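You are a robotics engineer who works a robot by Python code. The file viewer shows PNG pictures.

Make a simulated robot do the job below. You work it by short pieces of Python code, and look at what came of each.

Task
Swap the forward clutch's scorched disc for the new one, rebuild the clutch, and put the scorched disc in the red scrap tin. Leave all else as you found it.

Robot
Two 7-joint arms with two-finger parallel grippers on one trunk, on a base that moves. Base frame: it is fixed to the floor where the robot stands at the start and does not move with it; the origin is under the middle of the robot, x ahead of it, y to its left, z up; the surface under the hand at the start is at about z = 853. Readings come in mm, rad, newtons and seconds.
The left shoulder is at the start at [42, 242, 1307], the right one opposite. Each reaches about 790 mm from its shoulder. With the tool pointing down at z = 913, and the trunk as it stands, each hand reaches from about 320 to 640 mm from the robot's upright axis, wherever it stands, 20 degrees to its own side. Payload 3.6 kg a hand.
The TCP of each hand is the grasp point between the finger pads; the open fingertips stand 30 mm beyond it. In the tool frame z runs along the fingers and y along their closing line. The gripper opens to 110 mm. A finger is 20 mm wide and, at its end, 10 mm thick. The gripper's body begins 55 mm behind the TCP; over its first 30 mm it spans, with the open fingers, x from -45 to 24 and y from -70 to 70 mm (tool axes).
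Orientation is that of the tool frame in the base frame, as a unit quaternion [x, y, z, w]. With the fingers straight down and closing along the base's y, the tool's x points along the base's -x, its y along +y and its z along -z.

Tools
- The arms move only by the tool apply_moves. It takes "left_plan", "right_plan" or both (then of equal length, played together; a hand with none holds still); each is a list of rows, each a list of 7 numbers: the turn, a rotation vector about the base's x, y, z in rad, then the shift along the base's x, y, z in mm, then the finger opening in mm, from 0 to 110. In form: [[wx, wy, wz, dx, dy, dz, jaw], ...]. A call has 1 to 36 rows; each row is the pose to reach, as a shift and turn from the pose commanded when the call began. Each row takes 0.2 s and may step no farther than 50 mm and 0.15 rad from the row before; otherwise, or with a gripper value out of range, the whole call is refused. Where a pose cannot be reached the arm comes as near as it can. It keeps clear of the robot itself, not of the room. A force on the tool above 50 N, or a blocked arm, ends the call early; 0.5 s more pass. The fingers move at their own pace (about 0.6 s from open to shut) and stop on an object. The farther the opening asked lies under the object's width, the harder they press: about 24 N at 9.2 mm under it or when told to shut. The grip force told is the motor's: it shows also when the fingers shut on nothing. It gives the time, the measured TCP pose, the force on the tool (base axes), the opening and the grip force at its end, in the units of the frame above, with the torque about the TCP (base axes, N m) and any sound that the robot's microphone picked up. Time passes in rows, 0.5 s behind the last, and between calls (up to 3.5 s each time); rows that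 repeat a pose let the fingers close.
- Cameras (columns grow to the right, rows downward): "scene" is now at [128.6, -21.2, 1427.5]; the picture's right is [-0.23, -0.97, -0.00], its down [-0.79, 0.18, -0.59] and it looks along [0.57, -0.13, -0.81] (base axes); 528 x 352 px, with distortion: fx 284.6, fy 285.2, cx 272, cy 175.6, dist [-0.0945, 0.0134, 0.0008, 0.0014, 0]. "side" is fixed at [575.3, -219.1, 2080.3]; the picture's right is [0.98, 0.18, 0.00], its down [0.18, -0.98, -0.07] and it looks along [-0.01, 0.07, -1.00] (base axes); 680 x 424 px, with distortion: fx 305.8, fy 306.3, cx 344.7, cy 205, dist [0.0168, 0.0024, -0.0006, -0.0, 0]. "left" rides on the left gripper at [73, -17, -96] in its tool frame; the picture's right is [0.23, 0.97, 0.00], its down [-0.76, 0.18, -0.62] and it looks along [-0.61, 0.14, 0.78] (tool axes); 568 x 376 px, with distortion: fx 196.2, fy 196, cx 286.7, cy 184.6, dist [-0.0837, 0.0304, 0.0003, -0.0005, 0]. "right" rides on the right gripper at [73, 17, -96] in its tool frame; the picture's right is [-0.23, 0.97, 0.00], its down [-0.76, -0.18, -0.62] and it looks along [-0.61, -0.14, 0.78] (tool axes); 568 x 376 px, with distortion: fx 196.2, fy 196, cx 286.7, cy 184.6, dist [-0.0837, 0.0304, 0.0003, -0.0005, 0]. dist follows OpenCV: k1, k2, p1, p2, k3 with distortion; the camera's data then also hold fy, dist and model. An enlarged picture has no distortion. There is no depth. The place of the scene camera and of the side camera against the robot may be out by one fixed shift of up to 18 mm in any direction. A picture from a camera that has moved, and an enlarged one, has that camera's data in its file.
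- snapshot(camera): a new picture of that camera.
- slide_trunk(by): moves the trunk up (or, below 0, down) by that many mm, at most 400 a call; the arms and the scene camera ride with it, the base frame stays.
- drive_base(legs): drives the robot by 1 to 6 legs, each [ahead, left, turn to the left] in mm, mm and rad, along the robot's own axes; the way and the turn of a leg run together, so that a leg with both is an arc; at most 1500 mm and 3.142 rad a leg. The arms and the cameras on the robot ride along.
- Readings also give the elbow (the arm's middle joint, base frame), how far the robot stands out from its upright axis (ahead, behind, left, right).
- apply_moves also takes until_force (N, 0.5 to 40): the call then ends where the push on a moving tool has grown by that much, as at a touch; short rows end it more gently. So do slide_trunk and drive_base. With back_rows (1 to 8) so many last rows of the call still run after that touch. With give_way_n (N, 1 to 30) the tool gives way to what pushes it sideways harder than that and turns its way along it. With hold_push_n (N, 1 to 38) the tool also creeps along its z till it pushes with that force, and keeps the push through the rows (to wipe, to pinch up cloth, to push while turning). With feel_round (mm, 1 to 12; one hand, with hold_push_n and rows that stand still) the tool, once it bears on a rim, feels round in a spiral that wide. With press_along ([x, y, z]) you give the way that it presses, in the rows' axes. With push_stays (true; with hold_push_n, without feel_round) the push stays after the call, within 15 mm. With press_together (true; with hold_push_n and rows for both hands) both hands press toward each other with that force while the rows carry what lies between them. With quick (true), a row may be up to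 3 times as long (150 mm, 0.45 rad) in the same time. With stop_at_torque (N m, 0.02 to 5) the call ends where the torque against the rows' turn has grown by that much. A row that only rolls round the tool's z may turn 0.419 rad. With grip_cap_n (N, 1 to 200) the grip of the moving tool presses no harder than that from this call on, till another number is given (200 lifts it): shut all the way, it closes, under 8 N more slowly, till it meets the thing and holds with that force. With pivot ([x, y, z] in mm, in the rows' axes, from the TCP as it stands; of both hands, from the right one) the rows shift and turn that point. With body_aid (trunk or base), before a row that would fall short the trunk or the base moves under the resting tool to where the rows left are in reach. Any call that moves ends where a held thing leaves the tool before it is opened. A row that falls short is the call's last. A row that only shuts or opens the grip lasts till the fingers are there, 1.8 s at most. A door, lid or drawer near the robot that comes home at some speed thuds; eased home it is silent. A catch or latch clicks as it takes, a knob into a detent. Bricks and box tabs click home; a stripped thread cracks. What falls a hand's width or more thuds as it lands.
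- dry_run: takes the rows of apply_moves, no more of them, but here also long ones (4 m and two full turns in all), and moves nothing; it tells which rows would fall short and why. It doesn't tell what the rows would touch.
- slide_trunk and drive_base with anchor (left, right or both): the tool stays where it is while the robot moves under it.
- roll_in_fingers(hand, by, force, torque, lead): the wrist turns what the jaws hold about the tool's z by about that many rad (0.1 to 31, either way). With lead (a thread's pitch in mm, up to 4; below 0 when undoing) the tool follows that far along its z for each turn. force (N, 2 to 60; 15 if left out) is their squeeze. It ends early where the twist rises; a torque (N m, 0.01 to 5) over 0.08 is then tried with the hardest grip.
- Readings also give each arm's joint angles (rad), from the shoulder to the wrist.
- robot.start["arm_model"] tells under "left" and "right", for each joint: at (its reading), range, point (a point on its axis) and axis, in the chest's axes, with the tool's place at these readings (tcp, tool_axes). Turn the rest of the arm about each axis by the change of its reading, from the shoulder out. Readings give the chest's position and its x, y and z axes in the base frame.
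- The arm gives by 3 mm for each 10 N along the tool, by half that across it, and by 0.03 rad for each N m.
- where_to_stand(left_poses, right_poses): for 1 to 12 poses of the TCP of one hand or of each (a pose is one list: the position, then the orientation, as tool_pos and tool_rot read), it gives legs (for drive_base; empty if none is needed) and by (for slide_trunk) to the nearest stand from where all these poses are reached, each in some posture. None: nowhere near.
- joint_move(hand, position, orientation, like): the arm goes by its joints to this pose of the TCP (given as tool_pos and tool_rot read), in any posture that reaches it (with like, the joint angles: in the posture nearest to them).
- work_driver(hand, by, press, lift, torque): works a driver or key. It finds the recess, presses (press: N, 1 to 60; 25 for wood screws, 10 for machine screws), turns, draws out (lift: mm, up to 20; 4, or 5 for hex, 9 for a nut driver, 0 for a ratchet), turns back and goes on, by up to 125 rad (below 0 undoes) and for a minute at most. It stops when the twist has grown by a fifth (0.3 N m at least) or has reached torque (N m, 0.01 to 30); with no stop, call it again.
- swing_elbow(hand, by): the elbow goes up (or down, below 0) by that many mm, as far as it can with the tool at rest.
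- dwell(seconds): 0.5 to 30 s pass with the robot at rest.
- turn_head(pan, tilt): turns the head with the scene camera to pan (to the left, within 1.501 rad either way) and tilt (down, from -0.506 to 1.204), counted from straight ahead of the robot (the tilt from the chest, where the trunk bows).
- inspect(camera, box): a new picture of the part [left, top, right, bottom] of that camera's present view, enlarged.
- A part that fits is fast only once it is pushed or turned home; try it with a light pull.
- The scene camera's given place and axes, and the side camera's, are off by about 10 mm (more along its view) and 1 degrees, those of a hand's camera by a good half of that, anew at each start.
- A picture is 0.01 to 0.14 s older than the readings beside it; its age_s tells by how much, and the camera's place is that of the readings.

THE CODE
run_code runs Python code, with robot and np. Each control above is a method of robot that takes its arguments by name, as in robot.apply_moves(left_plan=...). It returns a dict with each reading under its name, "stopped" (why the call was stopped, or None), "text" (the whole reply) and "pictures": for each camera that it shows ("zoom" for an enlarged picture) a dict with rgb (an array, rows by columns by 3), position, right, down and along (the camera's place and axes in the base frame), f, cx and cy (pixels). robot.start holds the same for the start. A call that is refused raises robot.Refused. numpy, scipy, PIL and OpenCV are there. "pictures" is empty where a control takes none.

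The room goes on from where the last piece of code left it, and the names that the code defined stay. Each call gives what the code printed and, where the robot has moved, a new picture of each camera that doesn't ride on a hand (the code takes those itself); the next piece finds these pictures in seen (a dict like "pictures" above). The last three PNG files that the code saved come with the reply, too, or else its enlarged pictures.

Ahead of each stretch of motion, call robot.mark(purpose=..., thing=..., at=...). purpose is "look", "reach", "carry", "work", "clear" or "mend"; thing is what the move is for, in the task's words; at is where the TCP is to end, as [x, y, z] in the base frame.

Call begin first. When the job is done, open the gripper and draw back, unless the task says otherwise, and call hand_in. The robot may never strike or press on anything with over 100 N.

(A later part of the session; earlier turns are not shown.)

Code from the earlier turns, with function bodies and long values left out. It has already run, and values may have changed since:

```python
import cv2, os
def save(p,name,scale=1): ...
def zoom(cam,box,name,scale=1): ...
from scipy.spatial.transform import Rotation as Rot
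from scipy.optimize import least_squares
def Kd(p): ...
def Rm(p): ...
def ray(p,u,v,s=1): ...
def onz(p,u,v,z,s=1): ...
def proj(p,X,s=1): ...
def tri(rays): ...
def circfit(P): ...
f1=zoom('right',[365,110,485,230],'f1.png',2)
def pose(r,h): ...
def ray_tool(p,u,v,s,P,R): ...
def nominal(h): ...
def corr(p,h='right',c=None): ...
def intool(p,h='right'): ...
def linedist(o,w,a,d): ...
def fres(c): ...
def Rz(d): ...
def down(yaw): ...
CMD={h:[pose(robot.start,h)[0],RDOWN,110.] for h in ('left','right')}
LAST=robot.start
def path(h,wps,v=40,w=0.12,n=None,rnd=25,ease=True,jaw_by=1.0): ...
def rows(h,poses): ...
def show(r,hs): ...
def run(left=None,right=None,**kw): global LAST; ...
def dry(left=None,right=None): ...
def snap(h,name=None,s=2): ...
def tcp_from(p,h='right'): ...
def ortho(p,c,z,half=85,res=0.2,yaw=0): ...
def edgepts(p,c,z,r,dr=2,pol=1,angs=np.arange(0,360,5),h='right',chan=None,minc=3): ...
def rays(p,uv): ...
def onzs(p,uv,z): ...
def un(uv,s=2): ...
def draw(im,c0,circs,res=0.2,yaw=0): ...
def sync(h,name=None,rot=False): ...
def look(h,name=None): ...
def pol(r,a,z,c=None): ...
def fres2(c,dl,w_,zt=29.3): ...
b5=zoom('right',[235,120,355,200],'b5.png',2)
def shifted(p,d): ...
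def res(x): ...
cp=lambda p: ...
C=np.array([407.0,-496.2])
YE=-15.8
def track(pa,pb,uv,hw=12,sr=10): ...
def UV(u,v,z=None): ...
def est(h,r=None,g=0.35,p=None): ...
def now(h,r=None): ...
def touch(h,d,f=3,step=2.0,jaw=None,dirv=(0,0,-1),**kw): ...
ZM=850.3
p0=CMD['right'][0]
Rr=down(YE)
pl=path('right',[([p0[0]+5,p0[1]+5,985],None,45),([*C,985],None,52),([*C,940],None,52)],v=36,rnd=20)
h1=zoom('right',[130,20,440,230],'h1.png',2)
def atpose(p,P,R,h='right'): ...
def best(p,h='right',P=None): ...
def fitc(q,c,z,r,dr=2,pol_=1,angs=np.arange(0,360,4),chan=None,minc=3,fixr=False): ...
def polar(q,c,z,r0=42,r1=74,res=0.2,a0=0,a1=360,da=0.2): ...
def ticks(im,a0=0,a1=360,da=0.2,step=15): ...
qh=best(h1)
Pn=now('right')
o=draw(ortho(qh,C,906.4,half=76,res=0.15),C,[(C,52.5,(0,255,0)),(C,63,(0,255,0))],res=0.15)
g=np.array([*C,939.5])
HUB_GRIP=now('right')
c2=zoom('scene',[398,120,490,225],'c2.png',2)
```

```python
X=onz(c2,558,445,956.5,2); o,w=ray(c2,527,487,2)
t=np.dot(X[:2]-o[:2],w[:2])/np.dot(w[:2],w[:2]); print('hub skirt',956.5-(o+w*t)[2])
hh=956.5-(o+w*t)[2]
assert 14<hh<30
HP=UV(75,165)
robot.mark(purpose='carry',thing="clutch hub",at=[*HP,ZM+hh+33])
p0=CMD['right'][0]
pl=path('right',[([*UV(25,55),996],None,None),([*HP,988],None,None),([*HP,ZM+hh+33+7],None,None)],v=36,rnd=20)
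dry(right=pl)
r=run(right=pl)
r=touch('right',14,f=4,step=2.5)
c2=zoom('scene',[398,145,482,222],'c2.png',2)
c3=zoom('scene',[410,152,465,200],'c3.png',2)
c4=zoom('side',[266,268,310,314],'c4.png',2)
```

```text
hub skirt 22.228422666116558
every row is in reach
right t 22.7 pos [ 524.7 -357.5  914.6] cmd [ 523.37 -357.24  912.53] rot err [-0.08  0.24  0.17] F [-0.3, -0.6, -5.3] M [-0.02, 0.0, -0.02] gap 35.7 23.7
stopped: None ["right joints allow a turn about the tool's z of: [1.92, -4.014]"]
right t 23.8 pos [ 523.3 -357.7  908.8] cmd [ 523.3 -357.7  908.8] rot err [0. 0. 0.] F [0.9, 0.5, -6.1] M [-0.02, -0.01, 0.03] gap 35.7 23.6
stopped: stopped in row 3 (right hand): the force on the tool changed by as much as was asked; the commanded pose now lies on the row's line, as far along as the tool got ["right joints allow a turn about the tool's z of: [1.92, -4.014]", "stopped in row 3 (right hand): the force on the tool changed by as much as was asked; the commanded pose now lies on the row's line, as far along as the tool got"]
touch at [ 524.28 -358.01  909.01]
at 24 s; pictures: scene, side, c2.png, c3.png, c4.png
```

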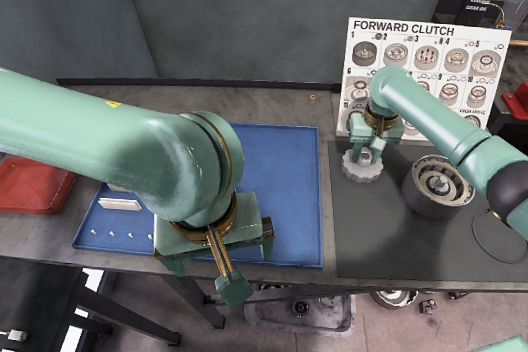

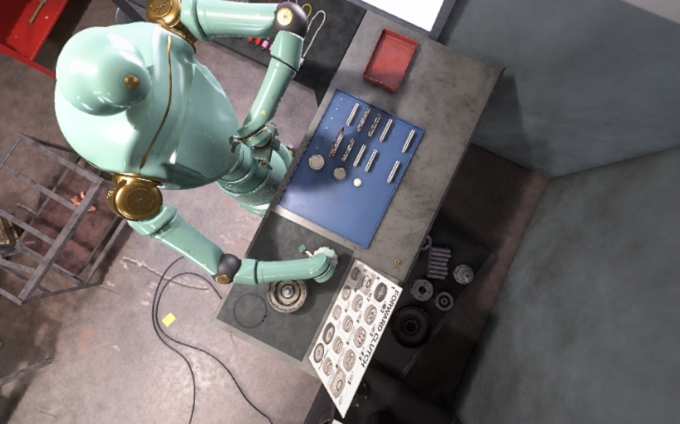

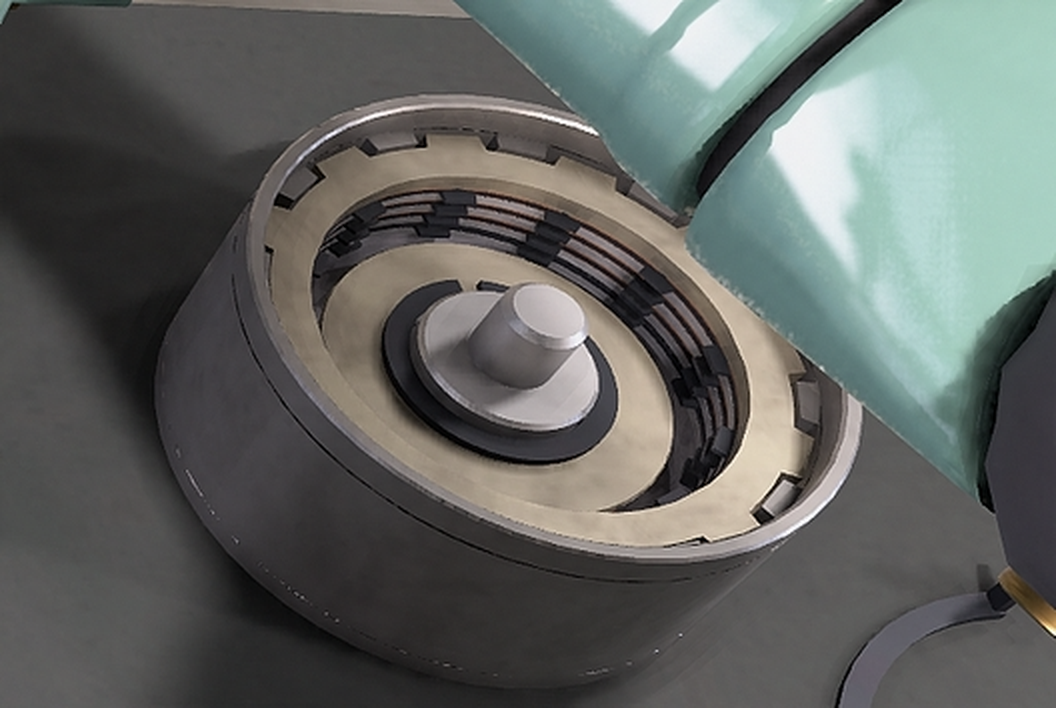

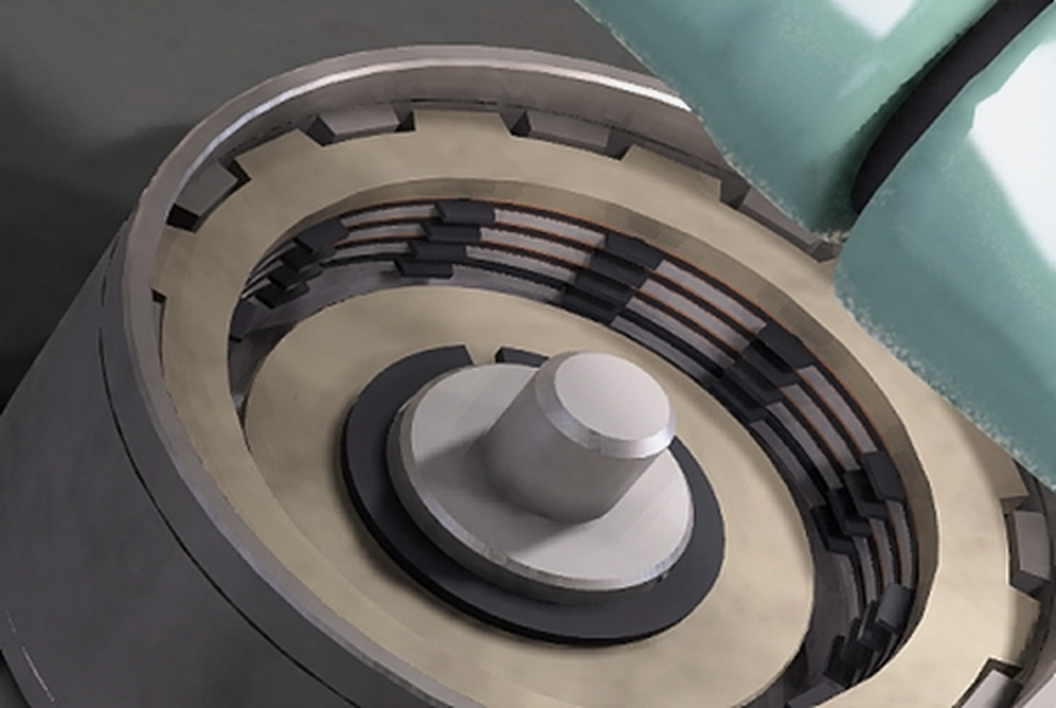

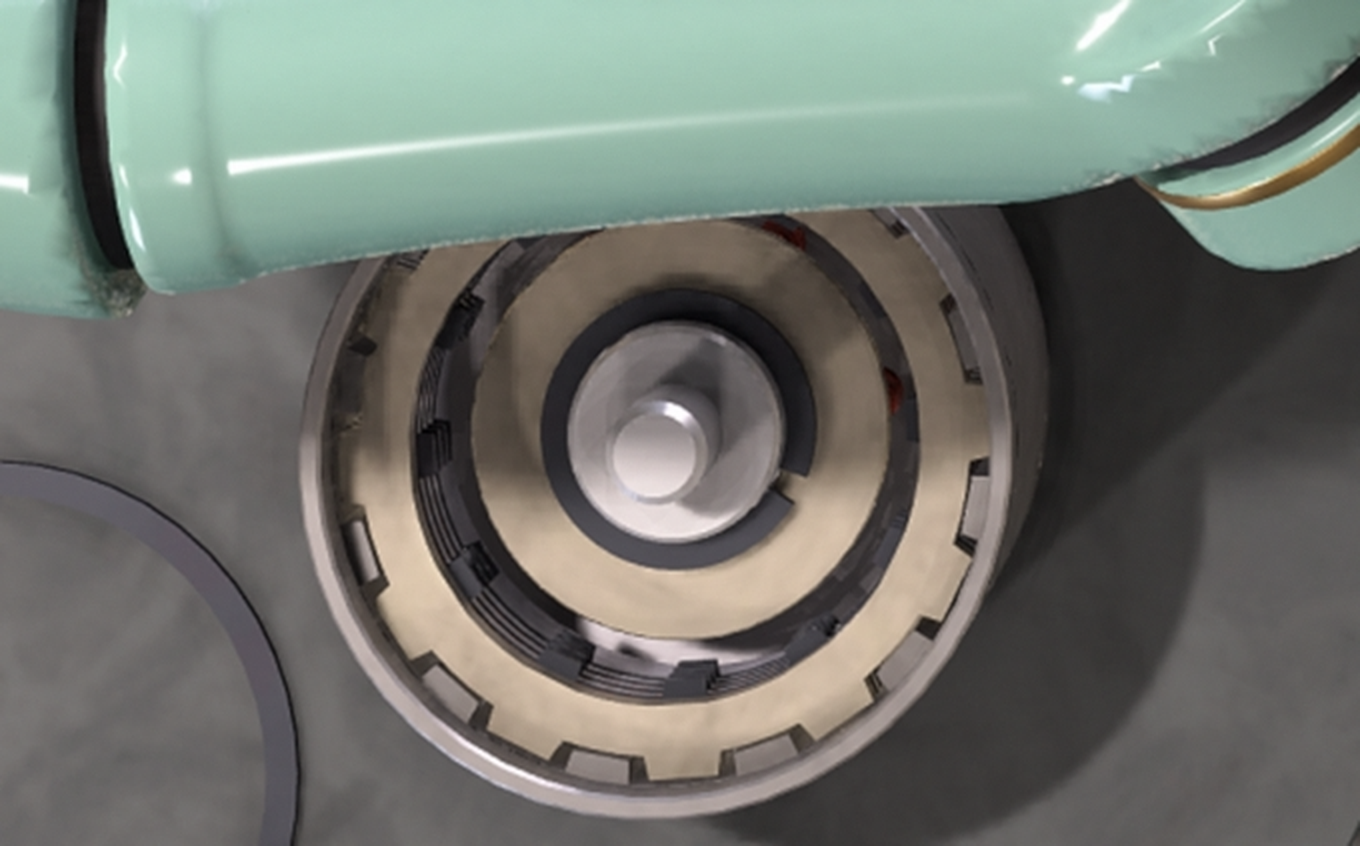

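```python
h4=zoom('right',[255,150,325,200],'h4.png',2)
c5=zoom('scene',[335,140,395,190],'c5.png',2)
c6=zoom('scene',[424,158,464,186],'c6.png',2)
h5=zoom('right',[130,20,440,230],'h5x.png',2); os.remove('h5x.png')
```

```text
at 24 s; pictures: h4.png, c5.png, c6.png
```

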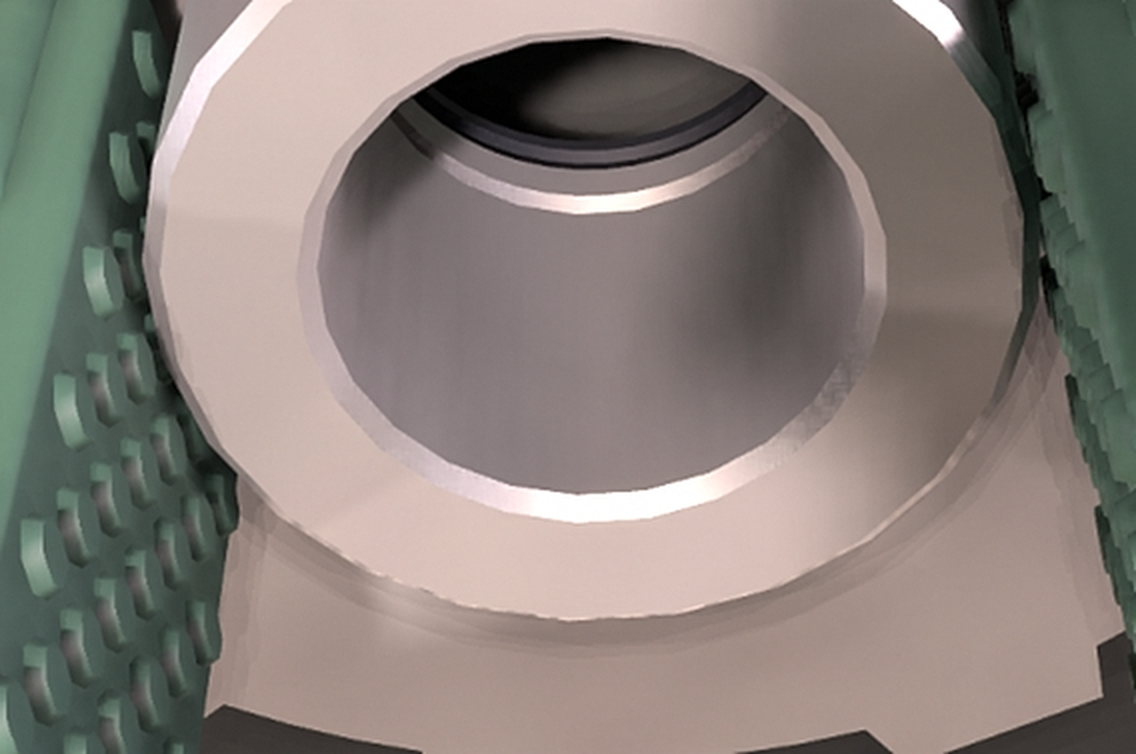

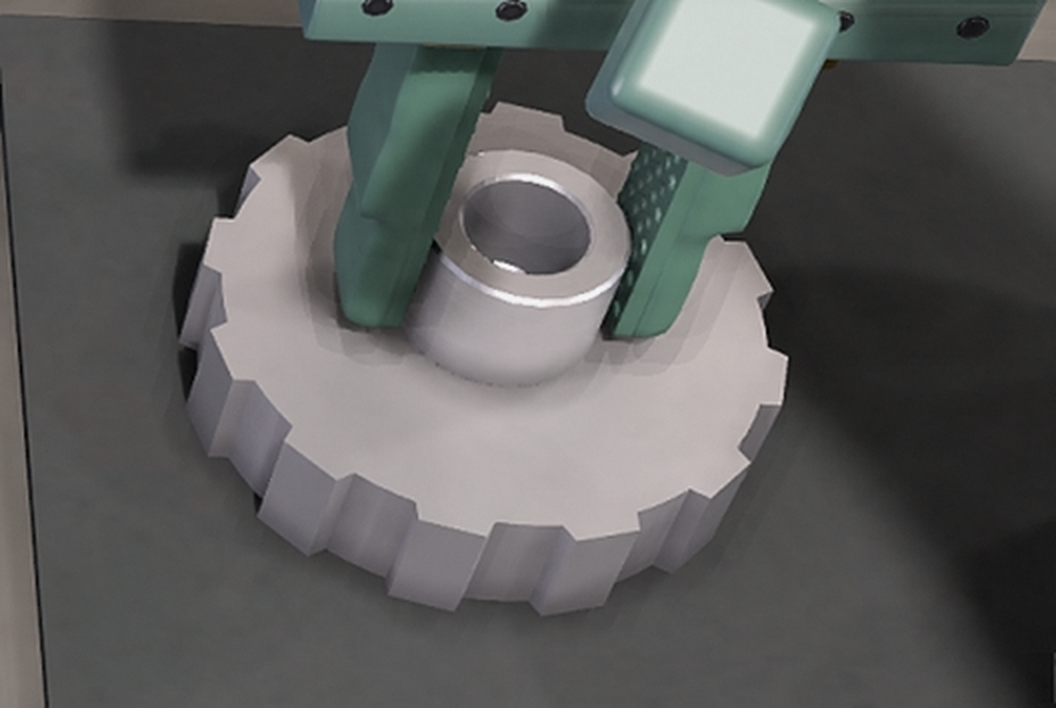

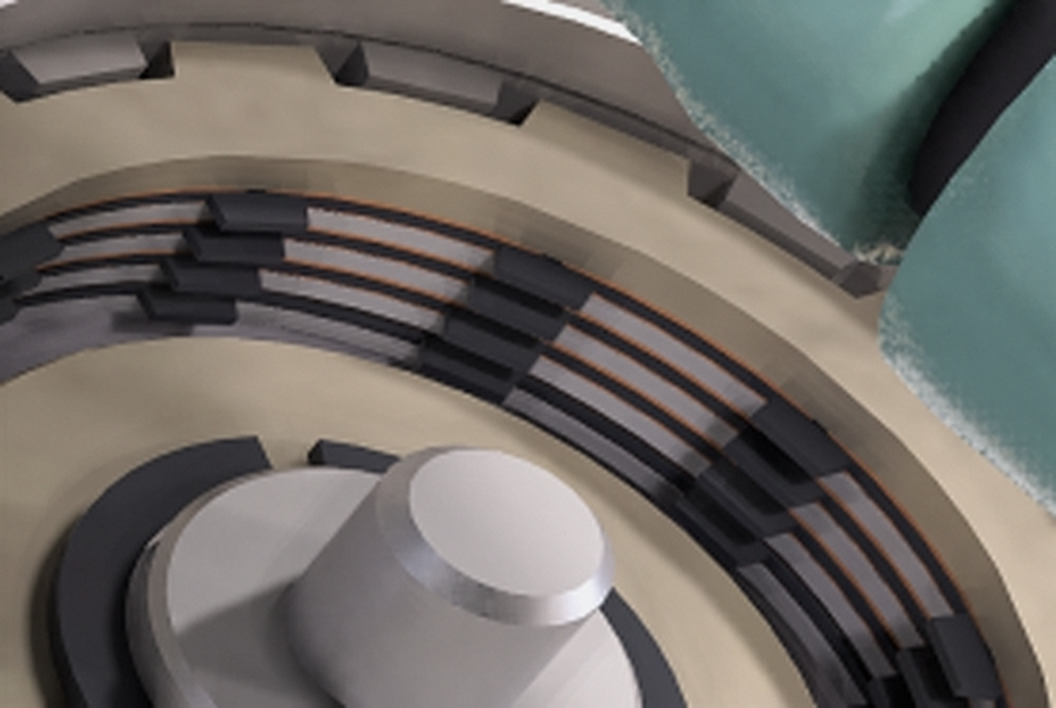

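```python
HUB_SET=CMD['right'][0].copy(); p0=HUB_SET
robot.mark(purpose='clear',thing='clutch hub',at=[p0[0],p0[1],945])
r=run(right=[(p0,Rr,46),(p0+[0,0,4],Rr,50),(p0+[0,0,30],Rr,54)])
YP=-15.6; Rp=down(YP)
robot.mark(purpose='reach',thing="clutch plates",at=[*C,958])
pl=path('right',[([p0[0],p0[1],972],None,56),([*C,975],Rp,60),([*C,958],None,62)],v=36,rnd=16)
r=run(right=pl)
est('right')
e1=zoom('right',[170,40,410,230],'e1.png',2)
e2=zoom('right',[250,165,335,222],'e2.png',2)
e3=zoom('scene',[335,140,395,190],'e3.png',2)
```

```text
right t 25.1 pos [ 525.8 -357.9  941.2] cmd [ 524.28 -358.01  939.01] rot err [-0.08  0.24  0.17] F [-1.5, -0.7, 0.0] M [0.0, 0.02, -0.01] gap 53.7 0.0
stopped: None ["right joints allow a turn about the tool's z of: [1.745, -4.189]"]
right t 27.1 pos [ 409.1 -496.5  959.4] cmd [ 407.  -496.2  958. ] rot err [-0.02 -0.11  0.09] F [0.4, -1.1, -0.8] M [-0.03, 0.02, -0.02] gap 61.7 0.1
stopped: None ["right joints allow a turn about the tool's z of: [1.92, -4.014]"]
est right [ 408.96 -496.76  958.51] err [ 1.96 -0.56  0.51] -> cmd [ 407.69 -496.4   958.18]
at 27 s; pictures: scene, side, e1.png, e2.png, e3.png
```

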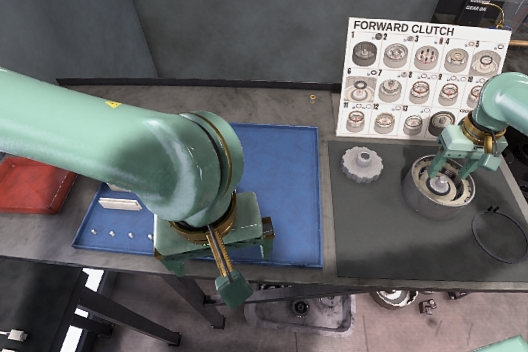

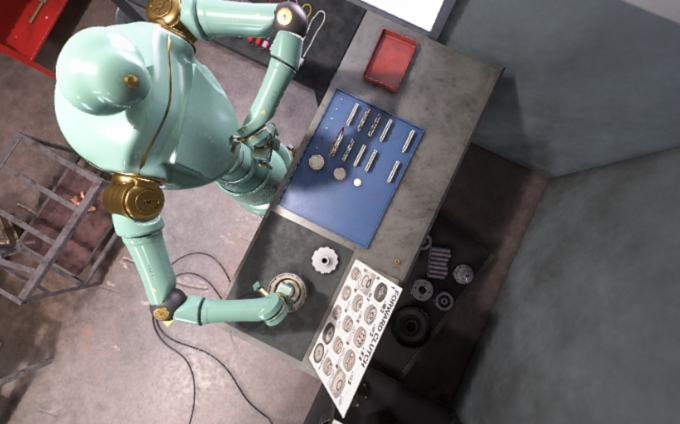

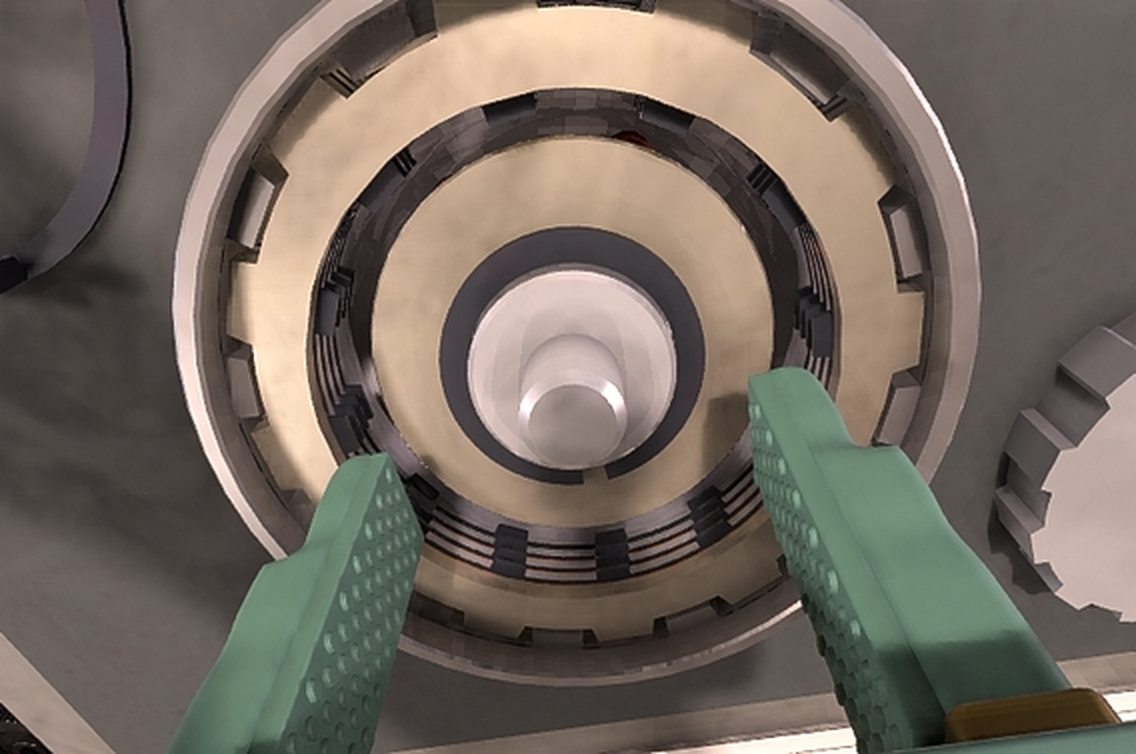

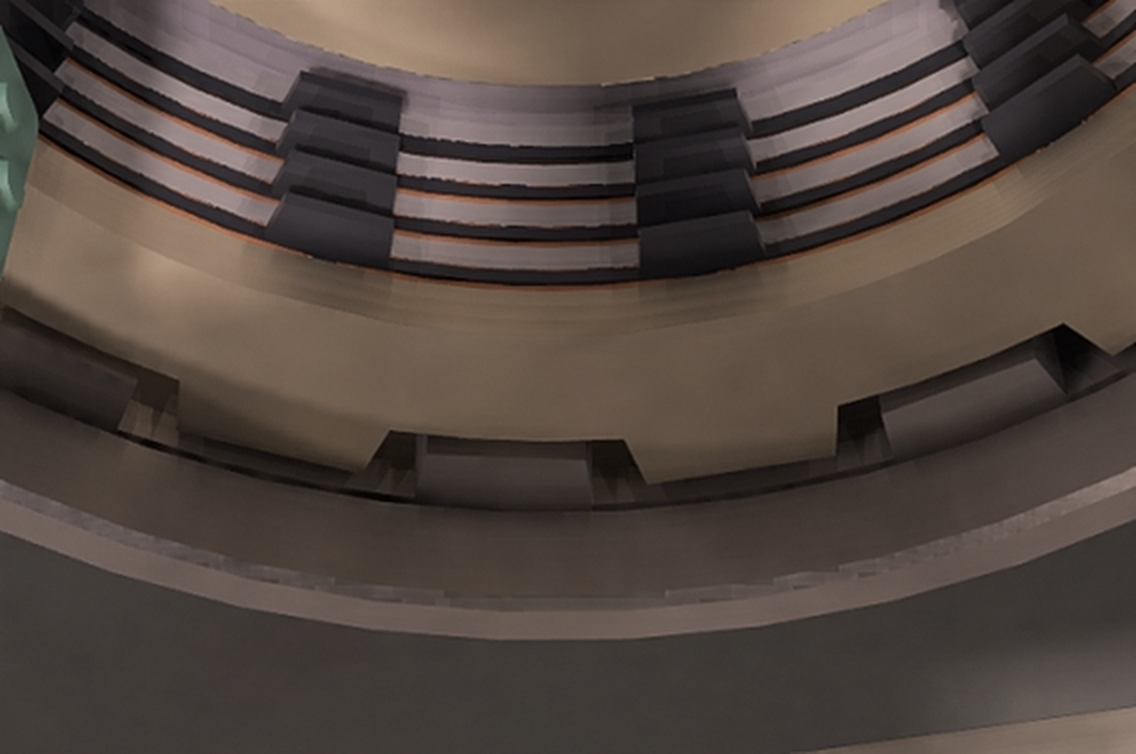

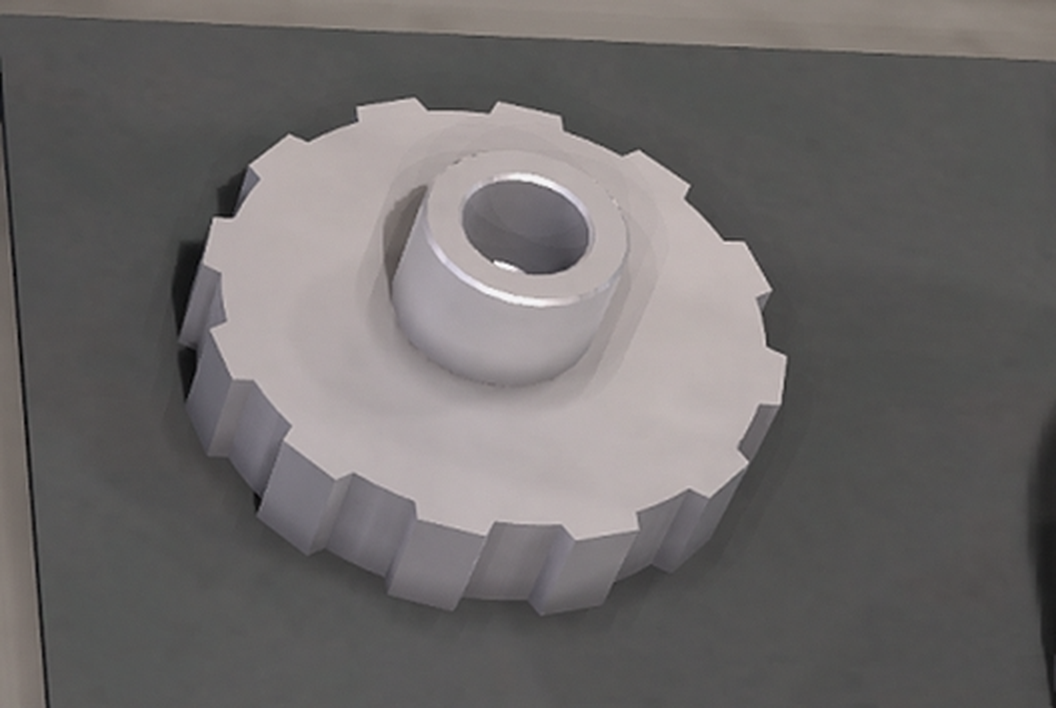

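```python
q1=best(e1); q2=best(e2); Pn=now('right'); print('tcp',Pn)
fi=fitc(q1,C,906.4,53,2,1,chan=(1,0,-1),angs=np.arange(80,260,3)); print('plate inner',fi)
fr=fitc(q1,C,918.3,72.5,2,-1); print('rim outer',fr)
def oncyl(q,u,v,c,r,s=2):
    o,w=ray(q,u,v,s); d=o[:2]-c; a=w[:2]@w[:2]; b=2*d@w[:2]; cc=d@d-r*r
    t=(-b+np.sqrt(b*b-4*a*cc))/(2*a); return o+w*t
cc=fr[0][:2]
for r_ in (52.5,53.2):
    print(r_,[round(oncyl(q2,520,v,cc,r_)[2],1) for v in (337,291,268,243,224,200,183,161,144,125)])
# teeth corners and retainer
for n,(u,v) in dict(t4a=(641,226),t4b=(750,210),t2a=(638,143),t1a=(635,106)).items(): print(n,[onz(q2,u,v,z,2) for z in (900,892,887)])
for z in (880,884,888,892): print(z,'retainer',circfit([onz(q1,u,v,z,2) for u,v in [(575,137),(373,330),(570,528),(776,335),(430,200),(720,195),(440,478),(700,480)]]),'small ring',circfit([onz(q1,u,v,z,2) for u,v in [(575,226),(440,360),(560,485),(705,355),(478,268),(668,265)]]))
```

```text
tcp [ 408.96 -496.76  958.51]
plate inner (array([ 407.3 , -495.87,   52.75]), 60, 0.09)
rim outer (array([ 407.08, -495.47,   72.47]), 69, 0.15)
52.5 [np.float64(908.2), np.float64(903.1), np.float64(900.5), np.float64(897.6), np.float64(895.3), np.float64(892.4), np.float64(890.3), np.float64(887.5), np.float64(885.3), np.float64(882.8)]
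53.2 [np.float64(907.4), np.float64(902.3), np.float64(899.7), np.float64(896.7), np.float64(894.4), np.float64(891.5), np.float64(889.4), np.float64(886.6), np.float64(884.4), np.float64(881.8)]
t4a [array([ 453.42, -512.78,  900.  ]), array([ 459.21, -515.29,  892.  ]), array([ 462.83, -516.85,  887.  ])]
t4b [array([ 455.83, -505.27,  900.  ]), array([ 461.75, -507.37,  892.  ]), array([ 465.45, -508.67,  887.  ])]
t2a [array([ 446.69, -509.66,  900.  ]), array([ 452.11, -512.  ,  892.  ]), array([ 455.49, -513.46,  887.  ])]
t1a [array([ 443.74, -508.43,  900.  ]), array([ 449.  , -510.69,  892.  ]), array([ 452.28, -512.11,  887.  ])]
880 retainer (array([ 411.26, -496.99]), np.float64(46.27765717826701), np.float64(0.47382179995582874)) small ring (array([ 412.45, -497.96]), np.float64(31.252408644680212), np.float64(0.39655759362751297))
884 retainer (array([ 409.73, -496.27]), np.float64(45.159837068609654), np.float64(0.4623768053541113)) small ring (array([ 410.9 , -497.22]), np.float64(30.497517991430023), np.float64(0.3869788880507663))
888 retainer (array([ 408.21, -495.55]), np.float64(44.04201695895324), np.float64(0.4509318107526852)) small ring (array([ 409.34, -496.47]), np.float64(29.74262733817326), np.float64(0.377400182481999))
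892 retainer (array([ 406.68, -494.83]), np.float64(42.92419684930224), np.float64(0.43948681615658813)) small ring (array([ 407.79, -495.73]), np.float64(28.987736684920954), np.float64(0.36782147690794176))
at 27 s; pictures: none, as the robot has not moved
```

```python
for p,pts,g in ((f1,[(258,106),(292,96),(330,87),(355,90),(370,97),(420,145),(470,197),(510,206),(562,205),(640,255),(705,320)],109.9),(b5,[(725,168),(772,153),(815,145),(850,150),(875,168),(895,210),(920,280),(937,346),(1020,347),(1060,450),(1100,570)],28.9)):
    q=corr(intool(p))
    for uv in pts:
        o,w=ray(q,*uv,2); X=o+w*(8.5-o[0])/w[0]; print(uv,round(X[1]-g/2,1),round(X[2],1),end=' | ')
    print()
e4=zoom('right',[200,40,375,205],'e4.png',2); q4=best(e4)
save(np.hstack([draw(ortho(q4,C,z,half=60,res=0.14),C,[(fr[0][:2],48.7,(0,255,0)),(fr[0][:2],43.2,(255,255,0))],res=0.14) for z in (901,891)]),'o1.png')
e5=zoom('side',[268,270,308,312],'e5.png',2)
```

```text
(258, 106) 2.1 31.4 | (292, 96) 5.8 32.1 | (330, 87) 9.7 32.3 | (355, 90) 11.4 30.5 | (370, 97) 11.9 28.3 | (420, 145) 11.5 16.6 | (470, 197) 10.8 5.9 | (510, 206) 12.8 3.3 | (562, 205) 16.1 2.0 | (640, 255) 17.0 -7.0 | (705, 320) 16.0 -16.1 | 
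(725, 168) 1.0 31.8 | (772, 153) 4.4 32.6 | (815, 145) 7.4 32.4 | (850, 150) 9.5 30.6 | (875, 168) 10.7 27.2 | (895, 210) 11.0 20.8 | (920, 280) 10.9 11.5 | (937, 346) 10.5 3.8 | (1020, 347) 14.8 2.1 | (1060, 450) 14.6 -8.2 | (1100, 570) 14.1 -18.3 |
at 27 s; pictures: e4.png, o1.png, e5.png
```

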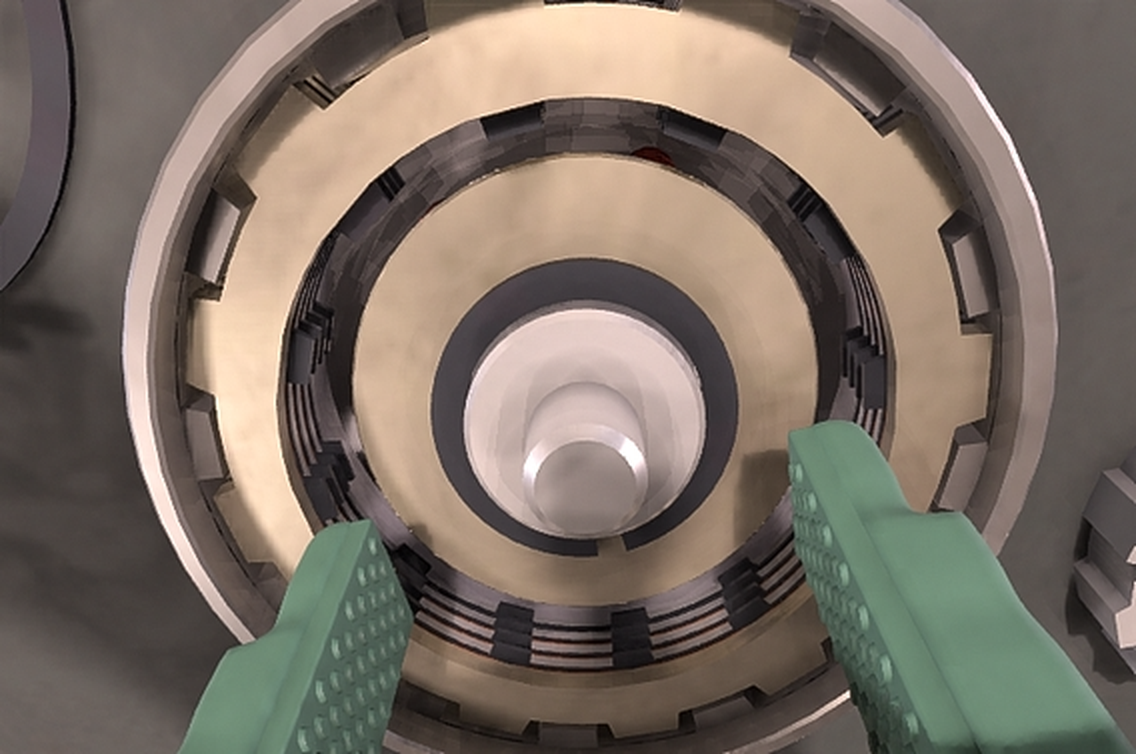

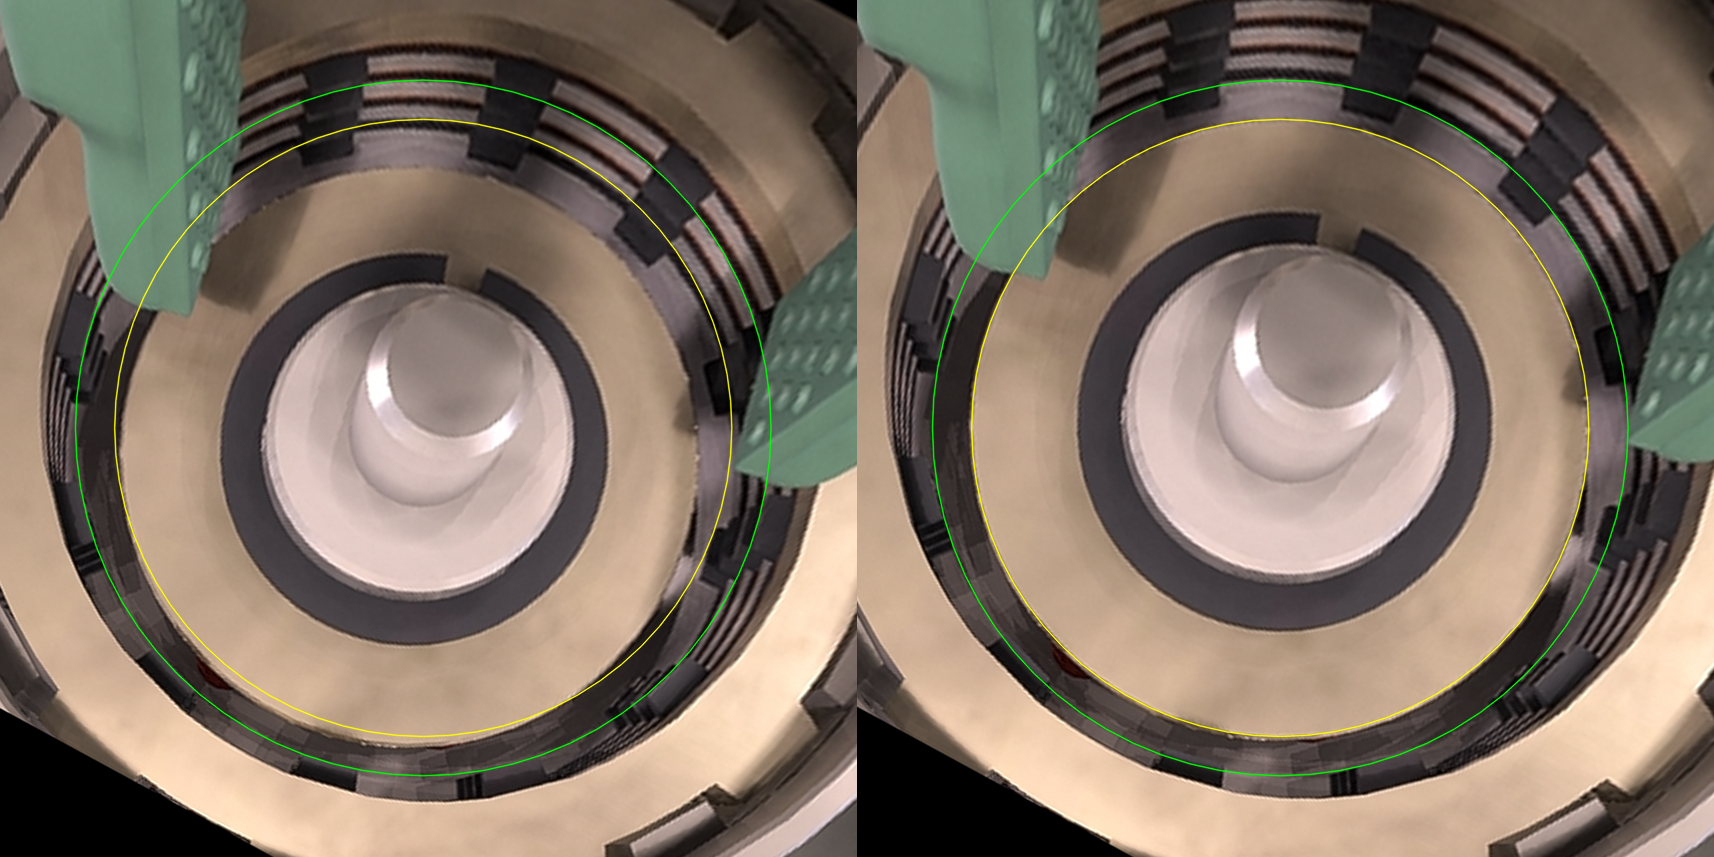

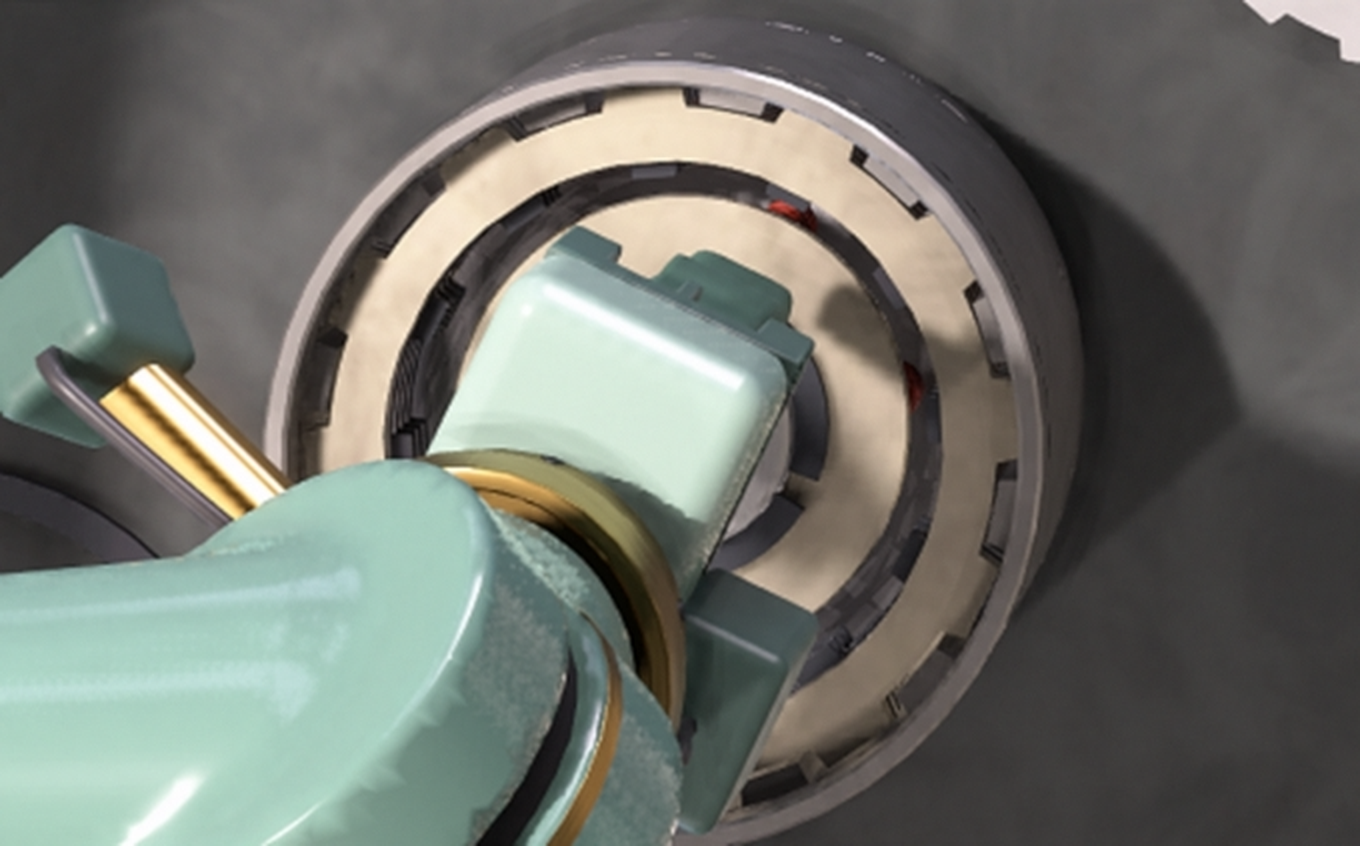

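```python
CMD['right'][0]=np.array([C[0]+1.7,C[1]-1.0,958.4])
robot.mark(purpose='reach',thing="clutch plates",at=[*C,921])
r=run(right=path('right',[([*C,945],None,70),([*C,926],None,71)],v=16,rnd=0))
g0=zoom('right',[150,30,430,235],'g0.png',2); qg=best(g0); Pn=now('right')
fr=fitc(qg,C,918.3,72.5,2,-1); print('tcp',Pn,'rim',fr,'plate',fitc(qg,C,906.4,53,2,1,chan=(1,0,-1),angs=np.arange(100,230,3),fixr=True))
r=touch('right',10,f=4,step=1.5)
g1=zoom('right',[150,30,430,235],'g1.png',2)
```

```text
right t 28.3 pos [ 404.2 -496.7  926.1] cmd [ 407.  -496.2  926. ] rot err [-0.11  0.02 -0.03] F [0.9, -0.2, 0.2] M [0.0, -0.02, 0.01] gap 70.5 0.0
stopped: None ["right joints allow a turn about the tool's z of: [1.92, -3.84]"]
tcp [ 406.08 -496.31  926.15] rim (array([ 406.8 , -496.16,   72.5 ]), 59, 0.15) plate (array([ 407.53, -496.85,   53.  ]), 44, 0.09)
right t 29.9 pos [ 405.4 -494.8  921. ] cmd [ 405.4 -494.8  921. ] rot err [0. 0. 0.] F [-0.6, 0.0, 1.5] M [0.05, 0.02, 0.0] gap 70.5 0.2
stopped: stopped in row 6 (right hand): the force on the tool changed by as much as was asked; the commanded pose now lies on the row's line, as far along as the tool got ["right joints allow a turn about the tool's z of: [1.92, -3.84]", "stopped in row 6 (right hand): the force on the tool changed by as much as was asked; the commanded pose now lies on the row's line, as far along as the tool got"]
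touch at [ 406.18 -494.68  920.07]
at 30 s; pictures: scene, side, g0.png, g1.png
```

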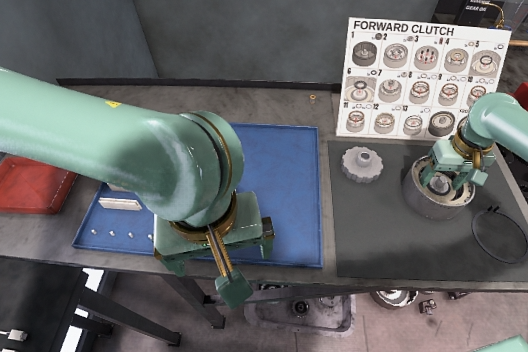

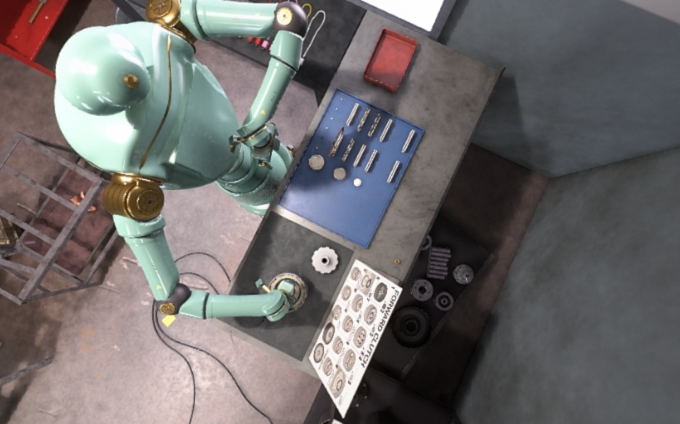

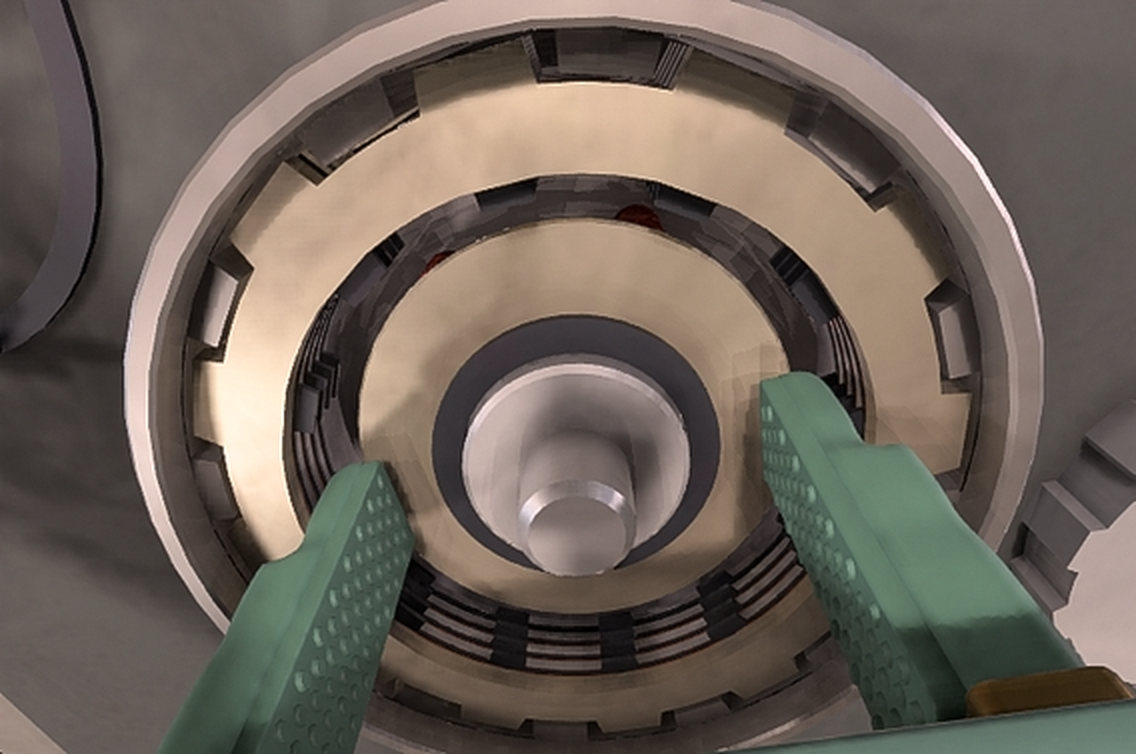

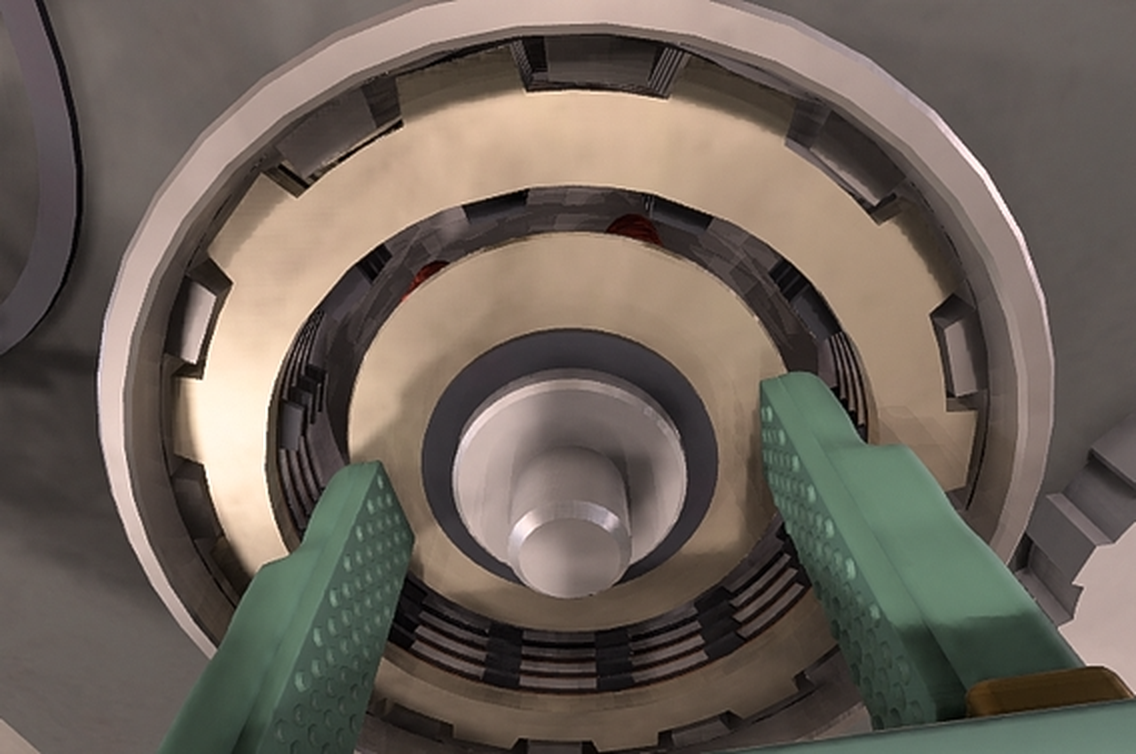

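```python
def loc(p,h='right',P=None,verbose=True,use_ret=False):
    """TCP position in the drum's frame (drum rim = C, z 918.3, R 72.5) from one hand picture"""
    P=now(h) if P is None else np.array(P,float)
    R=Rot.concatenate([tcp_from(p,h)[1],pose(LAST,h)[1]]).mean()
    for dr in (3,1.2):
        q=atpose(p,P,R,h)
        uv=edgepts(q,C,918.3,72.5,dr,-1,np.arange(0,360,2),h=None,minc=6)
        def f(d):
            X=onzs(shifted(q,d),uv,918.3); return np.linalg.norm(X[:,:2]-C,axis=1)-72.5
        s=least_squares(lambda d:np.r_[f(d),d*0.02],np.zeros(3),loss='cauchy',f_scale=0.2); P=P+s.x
    if verbose: print('loc',P,'n',len(uv),'med',round(float(np.median(np.abs(s.fun))),2))
    return P,atpose(p,P,R,h)
Pa,qa=loc(g1)
print('retainer',fitc(qa,C,890.6,43.2,1.5,-1,angs=np.arange(100,240,3)))
p0=CMD['right'][0].copy(); p0[:2]=Pa[:2]; CMD['right'][0]=p0
robot.mark(purpose='work',thing="spring retainer under the clutch plates",at=[*C,p0[2]-7.5])
r=run(right=[(np.array([*C,p0[2]+0.5]),Rp,72)]+[(np.array([*C,p0[2]-d]),Rp,72) for d in (2,4,6,7.5,7.5,7.5)])
g2=zoom('right',[150,30,430,235],'g2.png',2)
Pb,qb=loc(g2)
print('retainer',fitc(qb,C,Pb[2]-29.8,43.2,2,-1,angs=np.arange(100,240,3)))
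g3=zoom('right',[250,175,335,232],'g3.png',2)
```

```text
loc [ 406.12 -495.04  920.6 ] n 93 med 0.1
retainer (array([ 407.  , -496.12,   43.28]), 47, 0.07)
right t 31.4 pos [ 407.6 -497.3  919.4] cmd [ 407.   -496.2   912.57] rot err [-0.02 -0.11  0.09] F [-0.6, 1.2, 15.8] M [0.04, 0.05, 0.0] gap 73.9 4.3
stopped: None ["right joints allow a turn about the tool's z of: [2.094, -3.84]"]
loc [ 407.29 -496.41  920.39] n 91 med 0.12
retainer (array([ 406.83, -496.19,   43.21]), 47, 0.06)
at 31 s; pictures: scene, side, g2.png, g3.png
```

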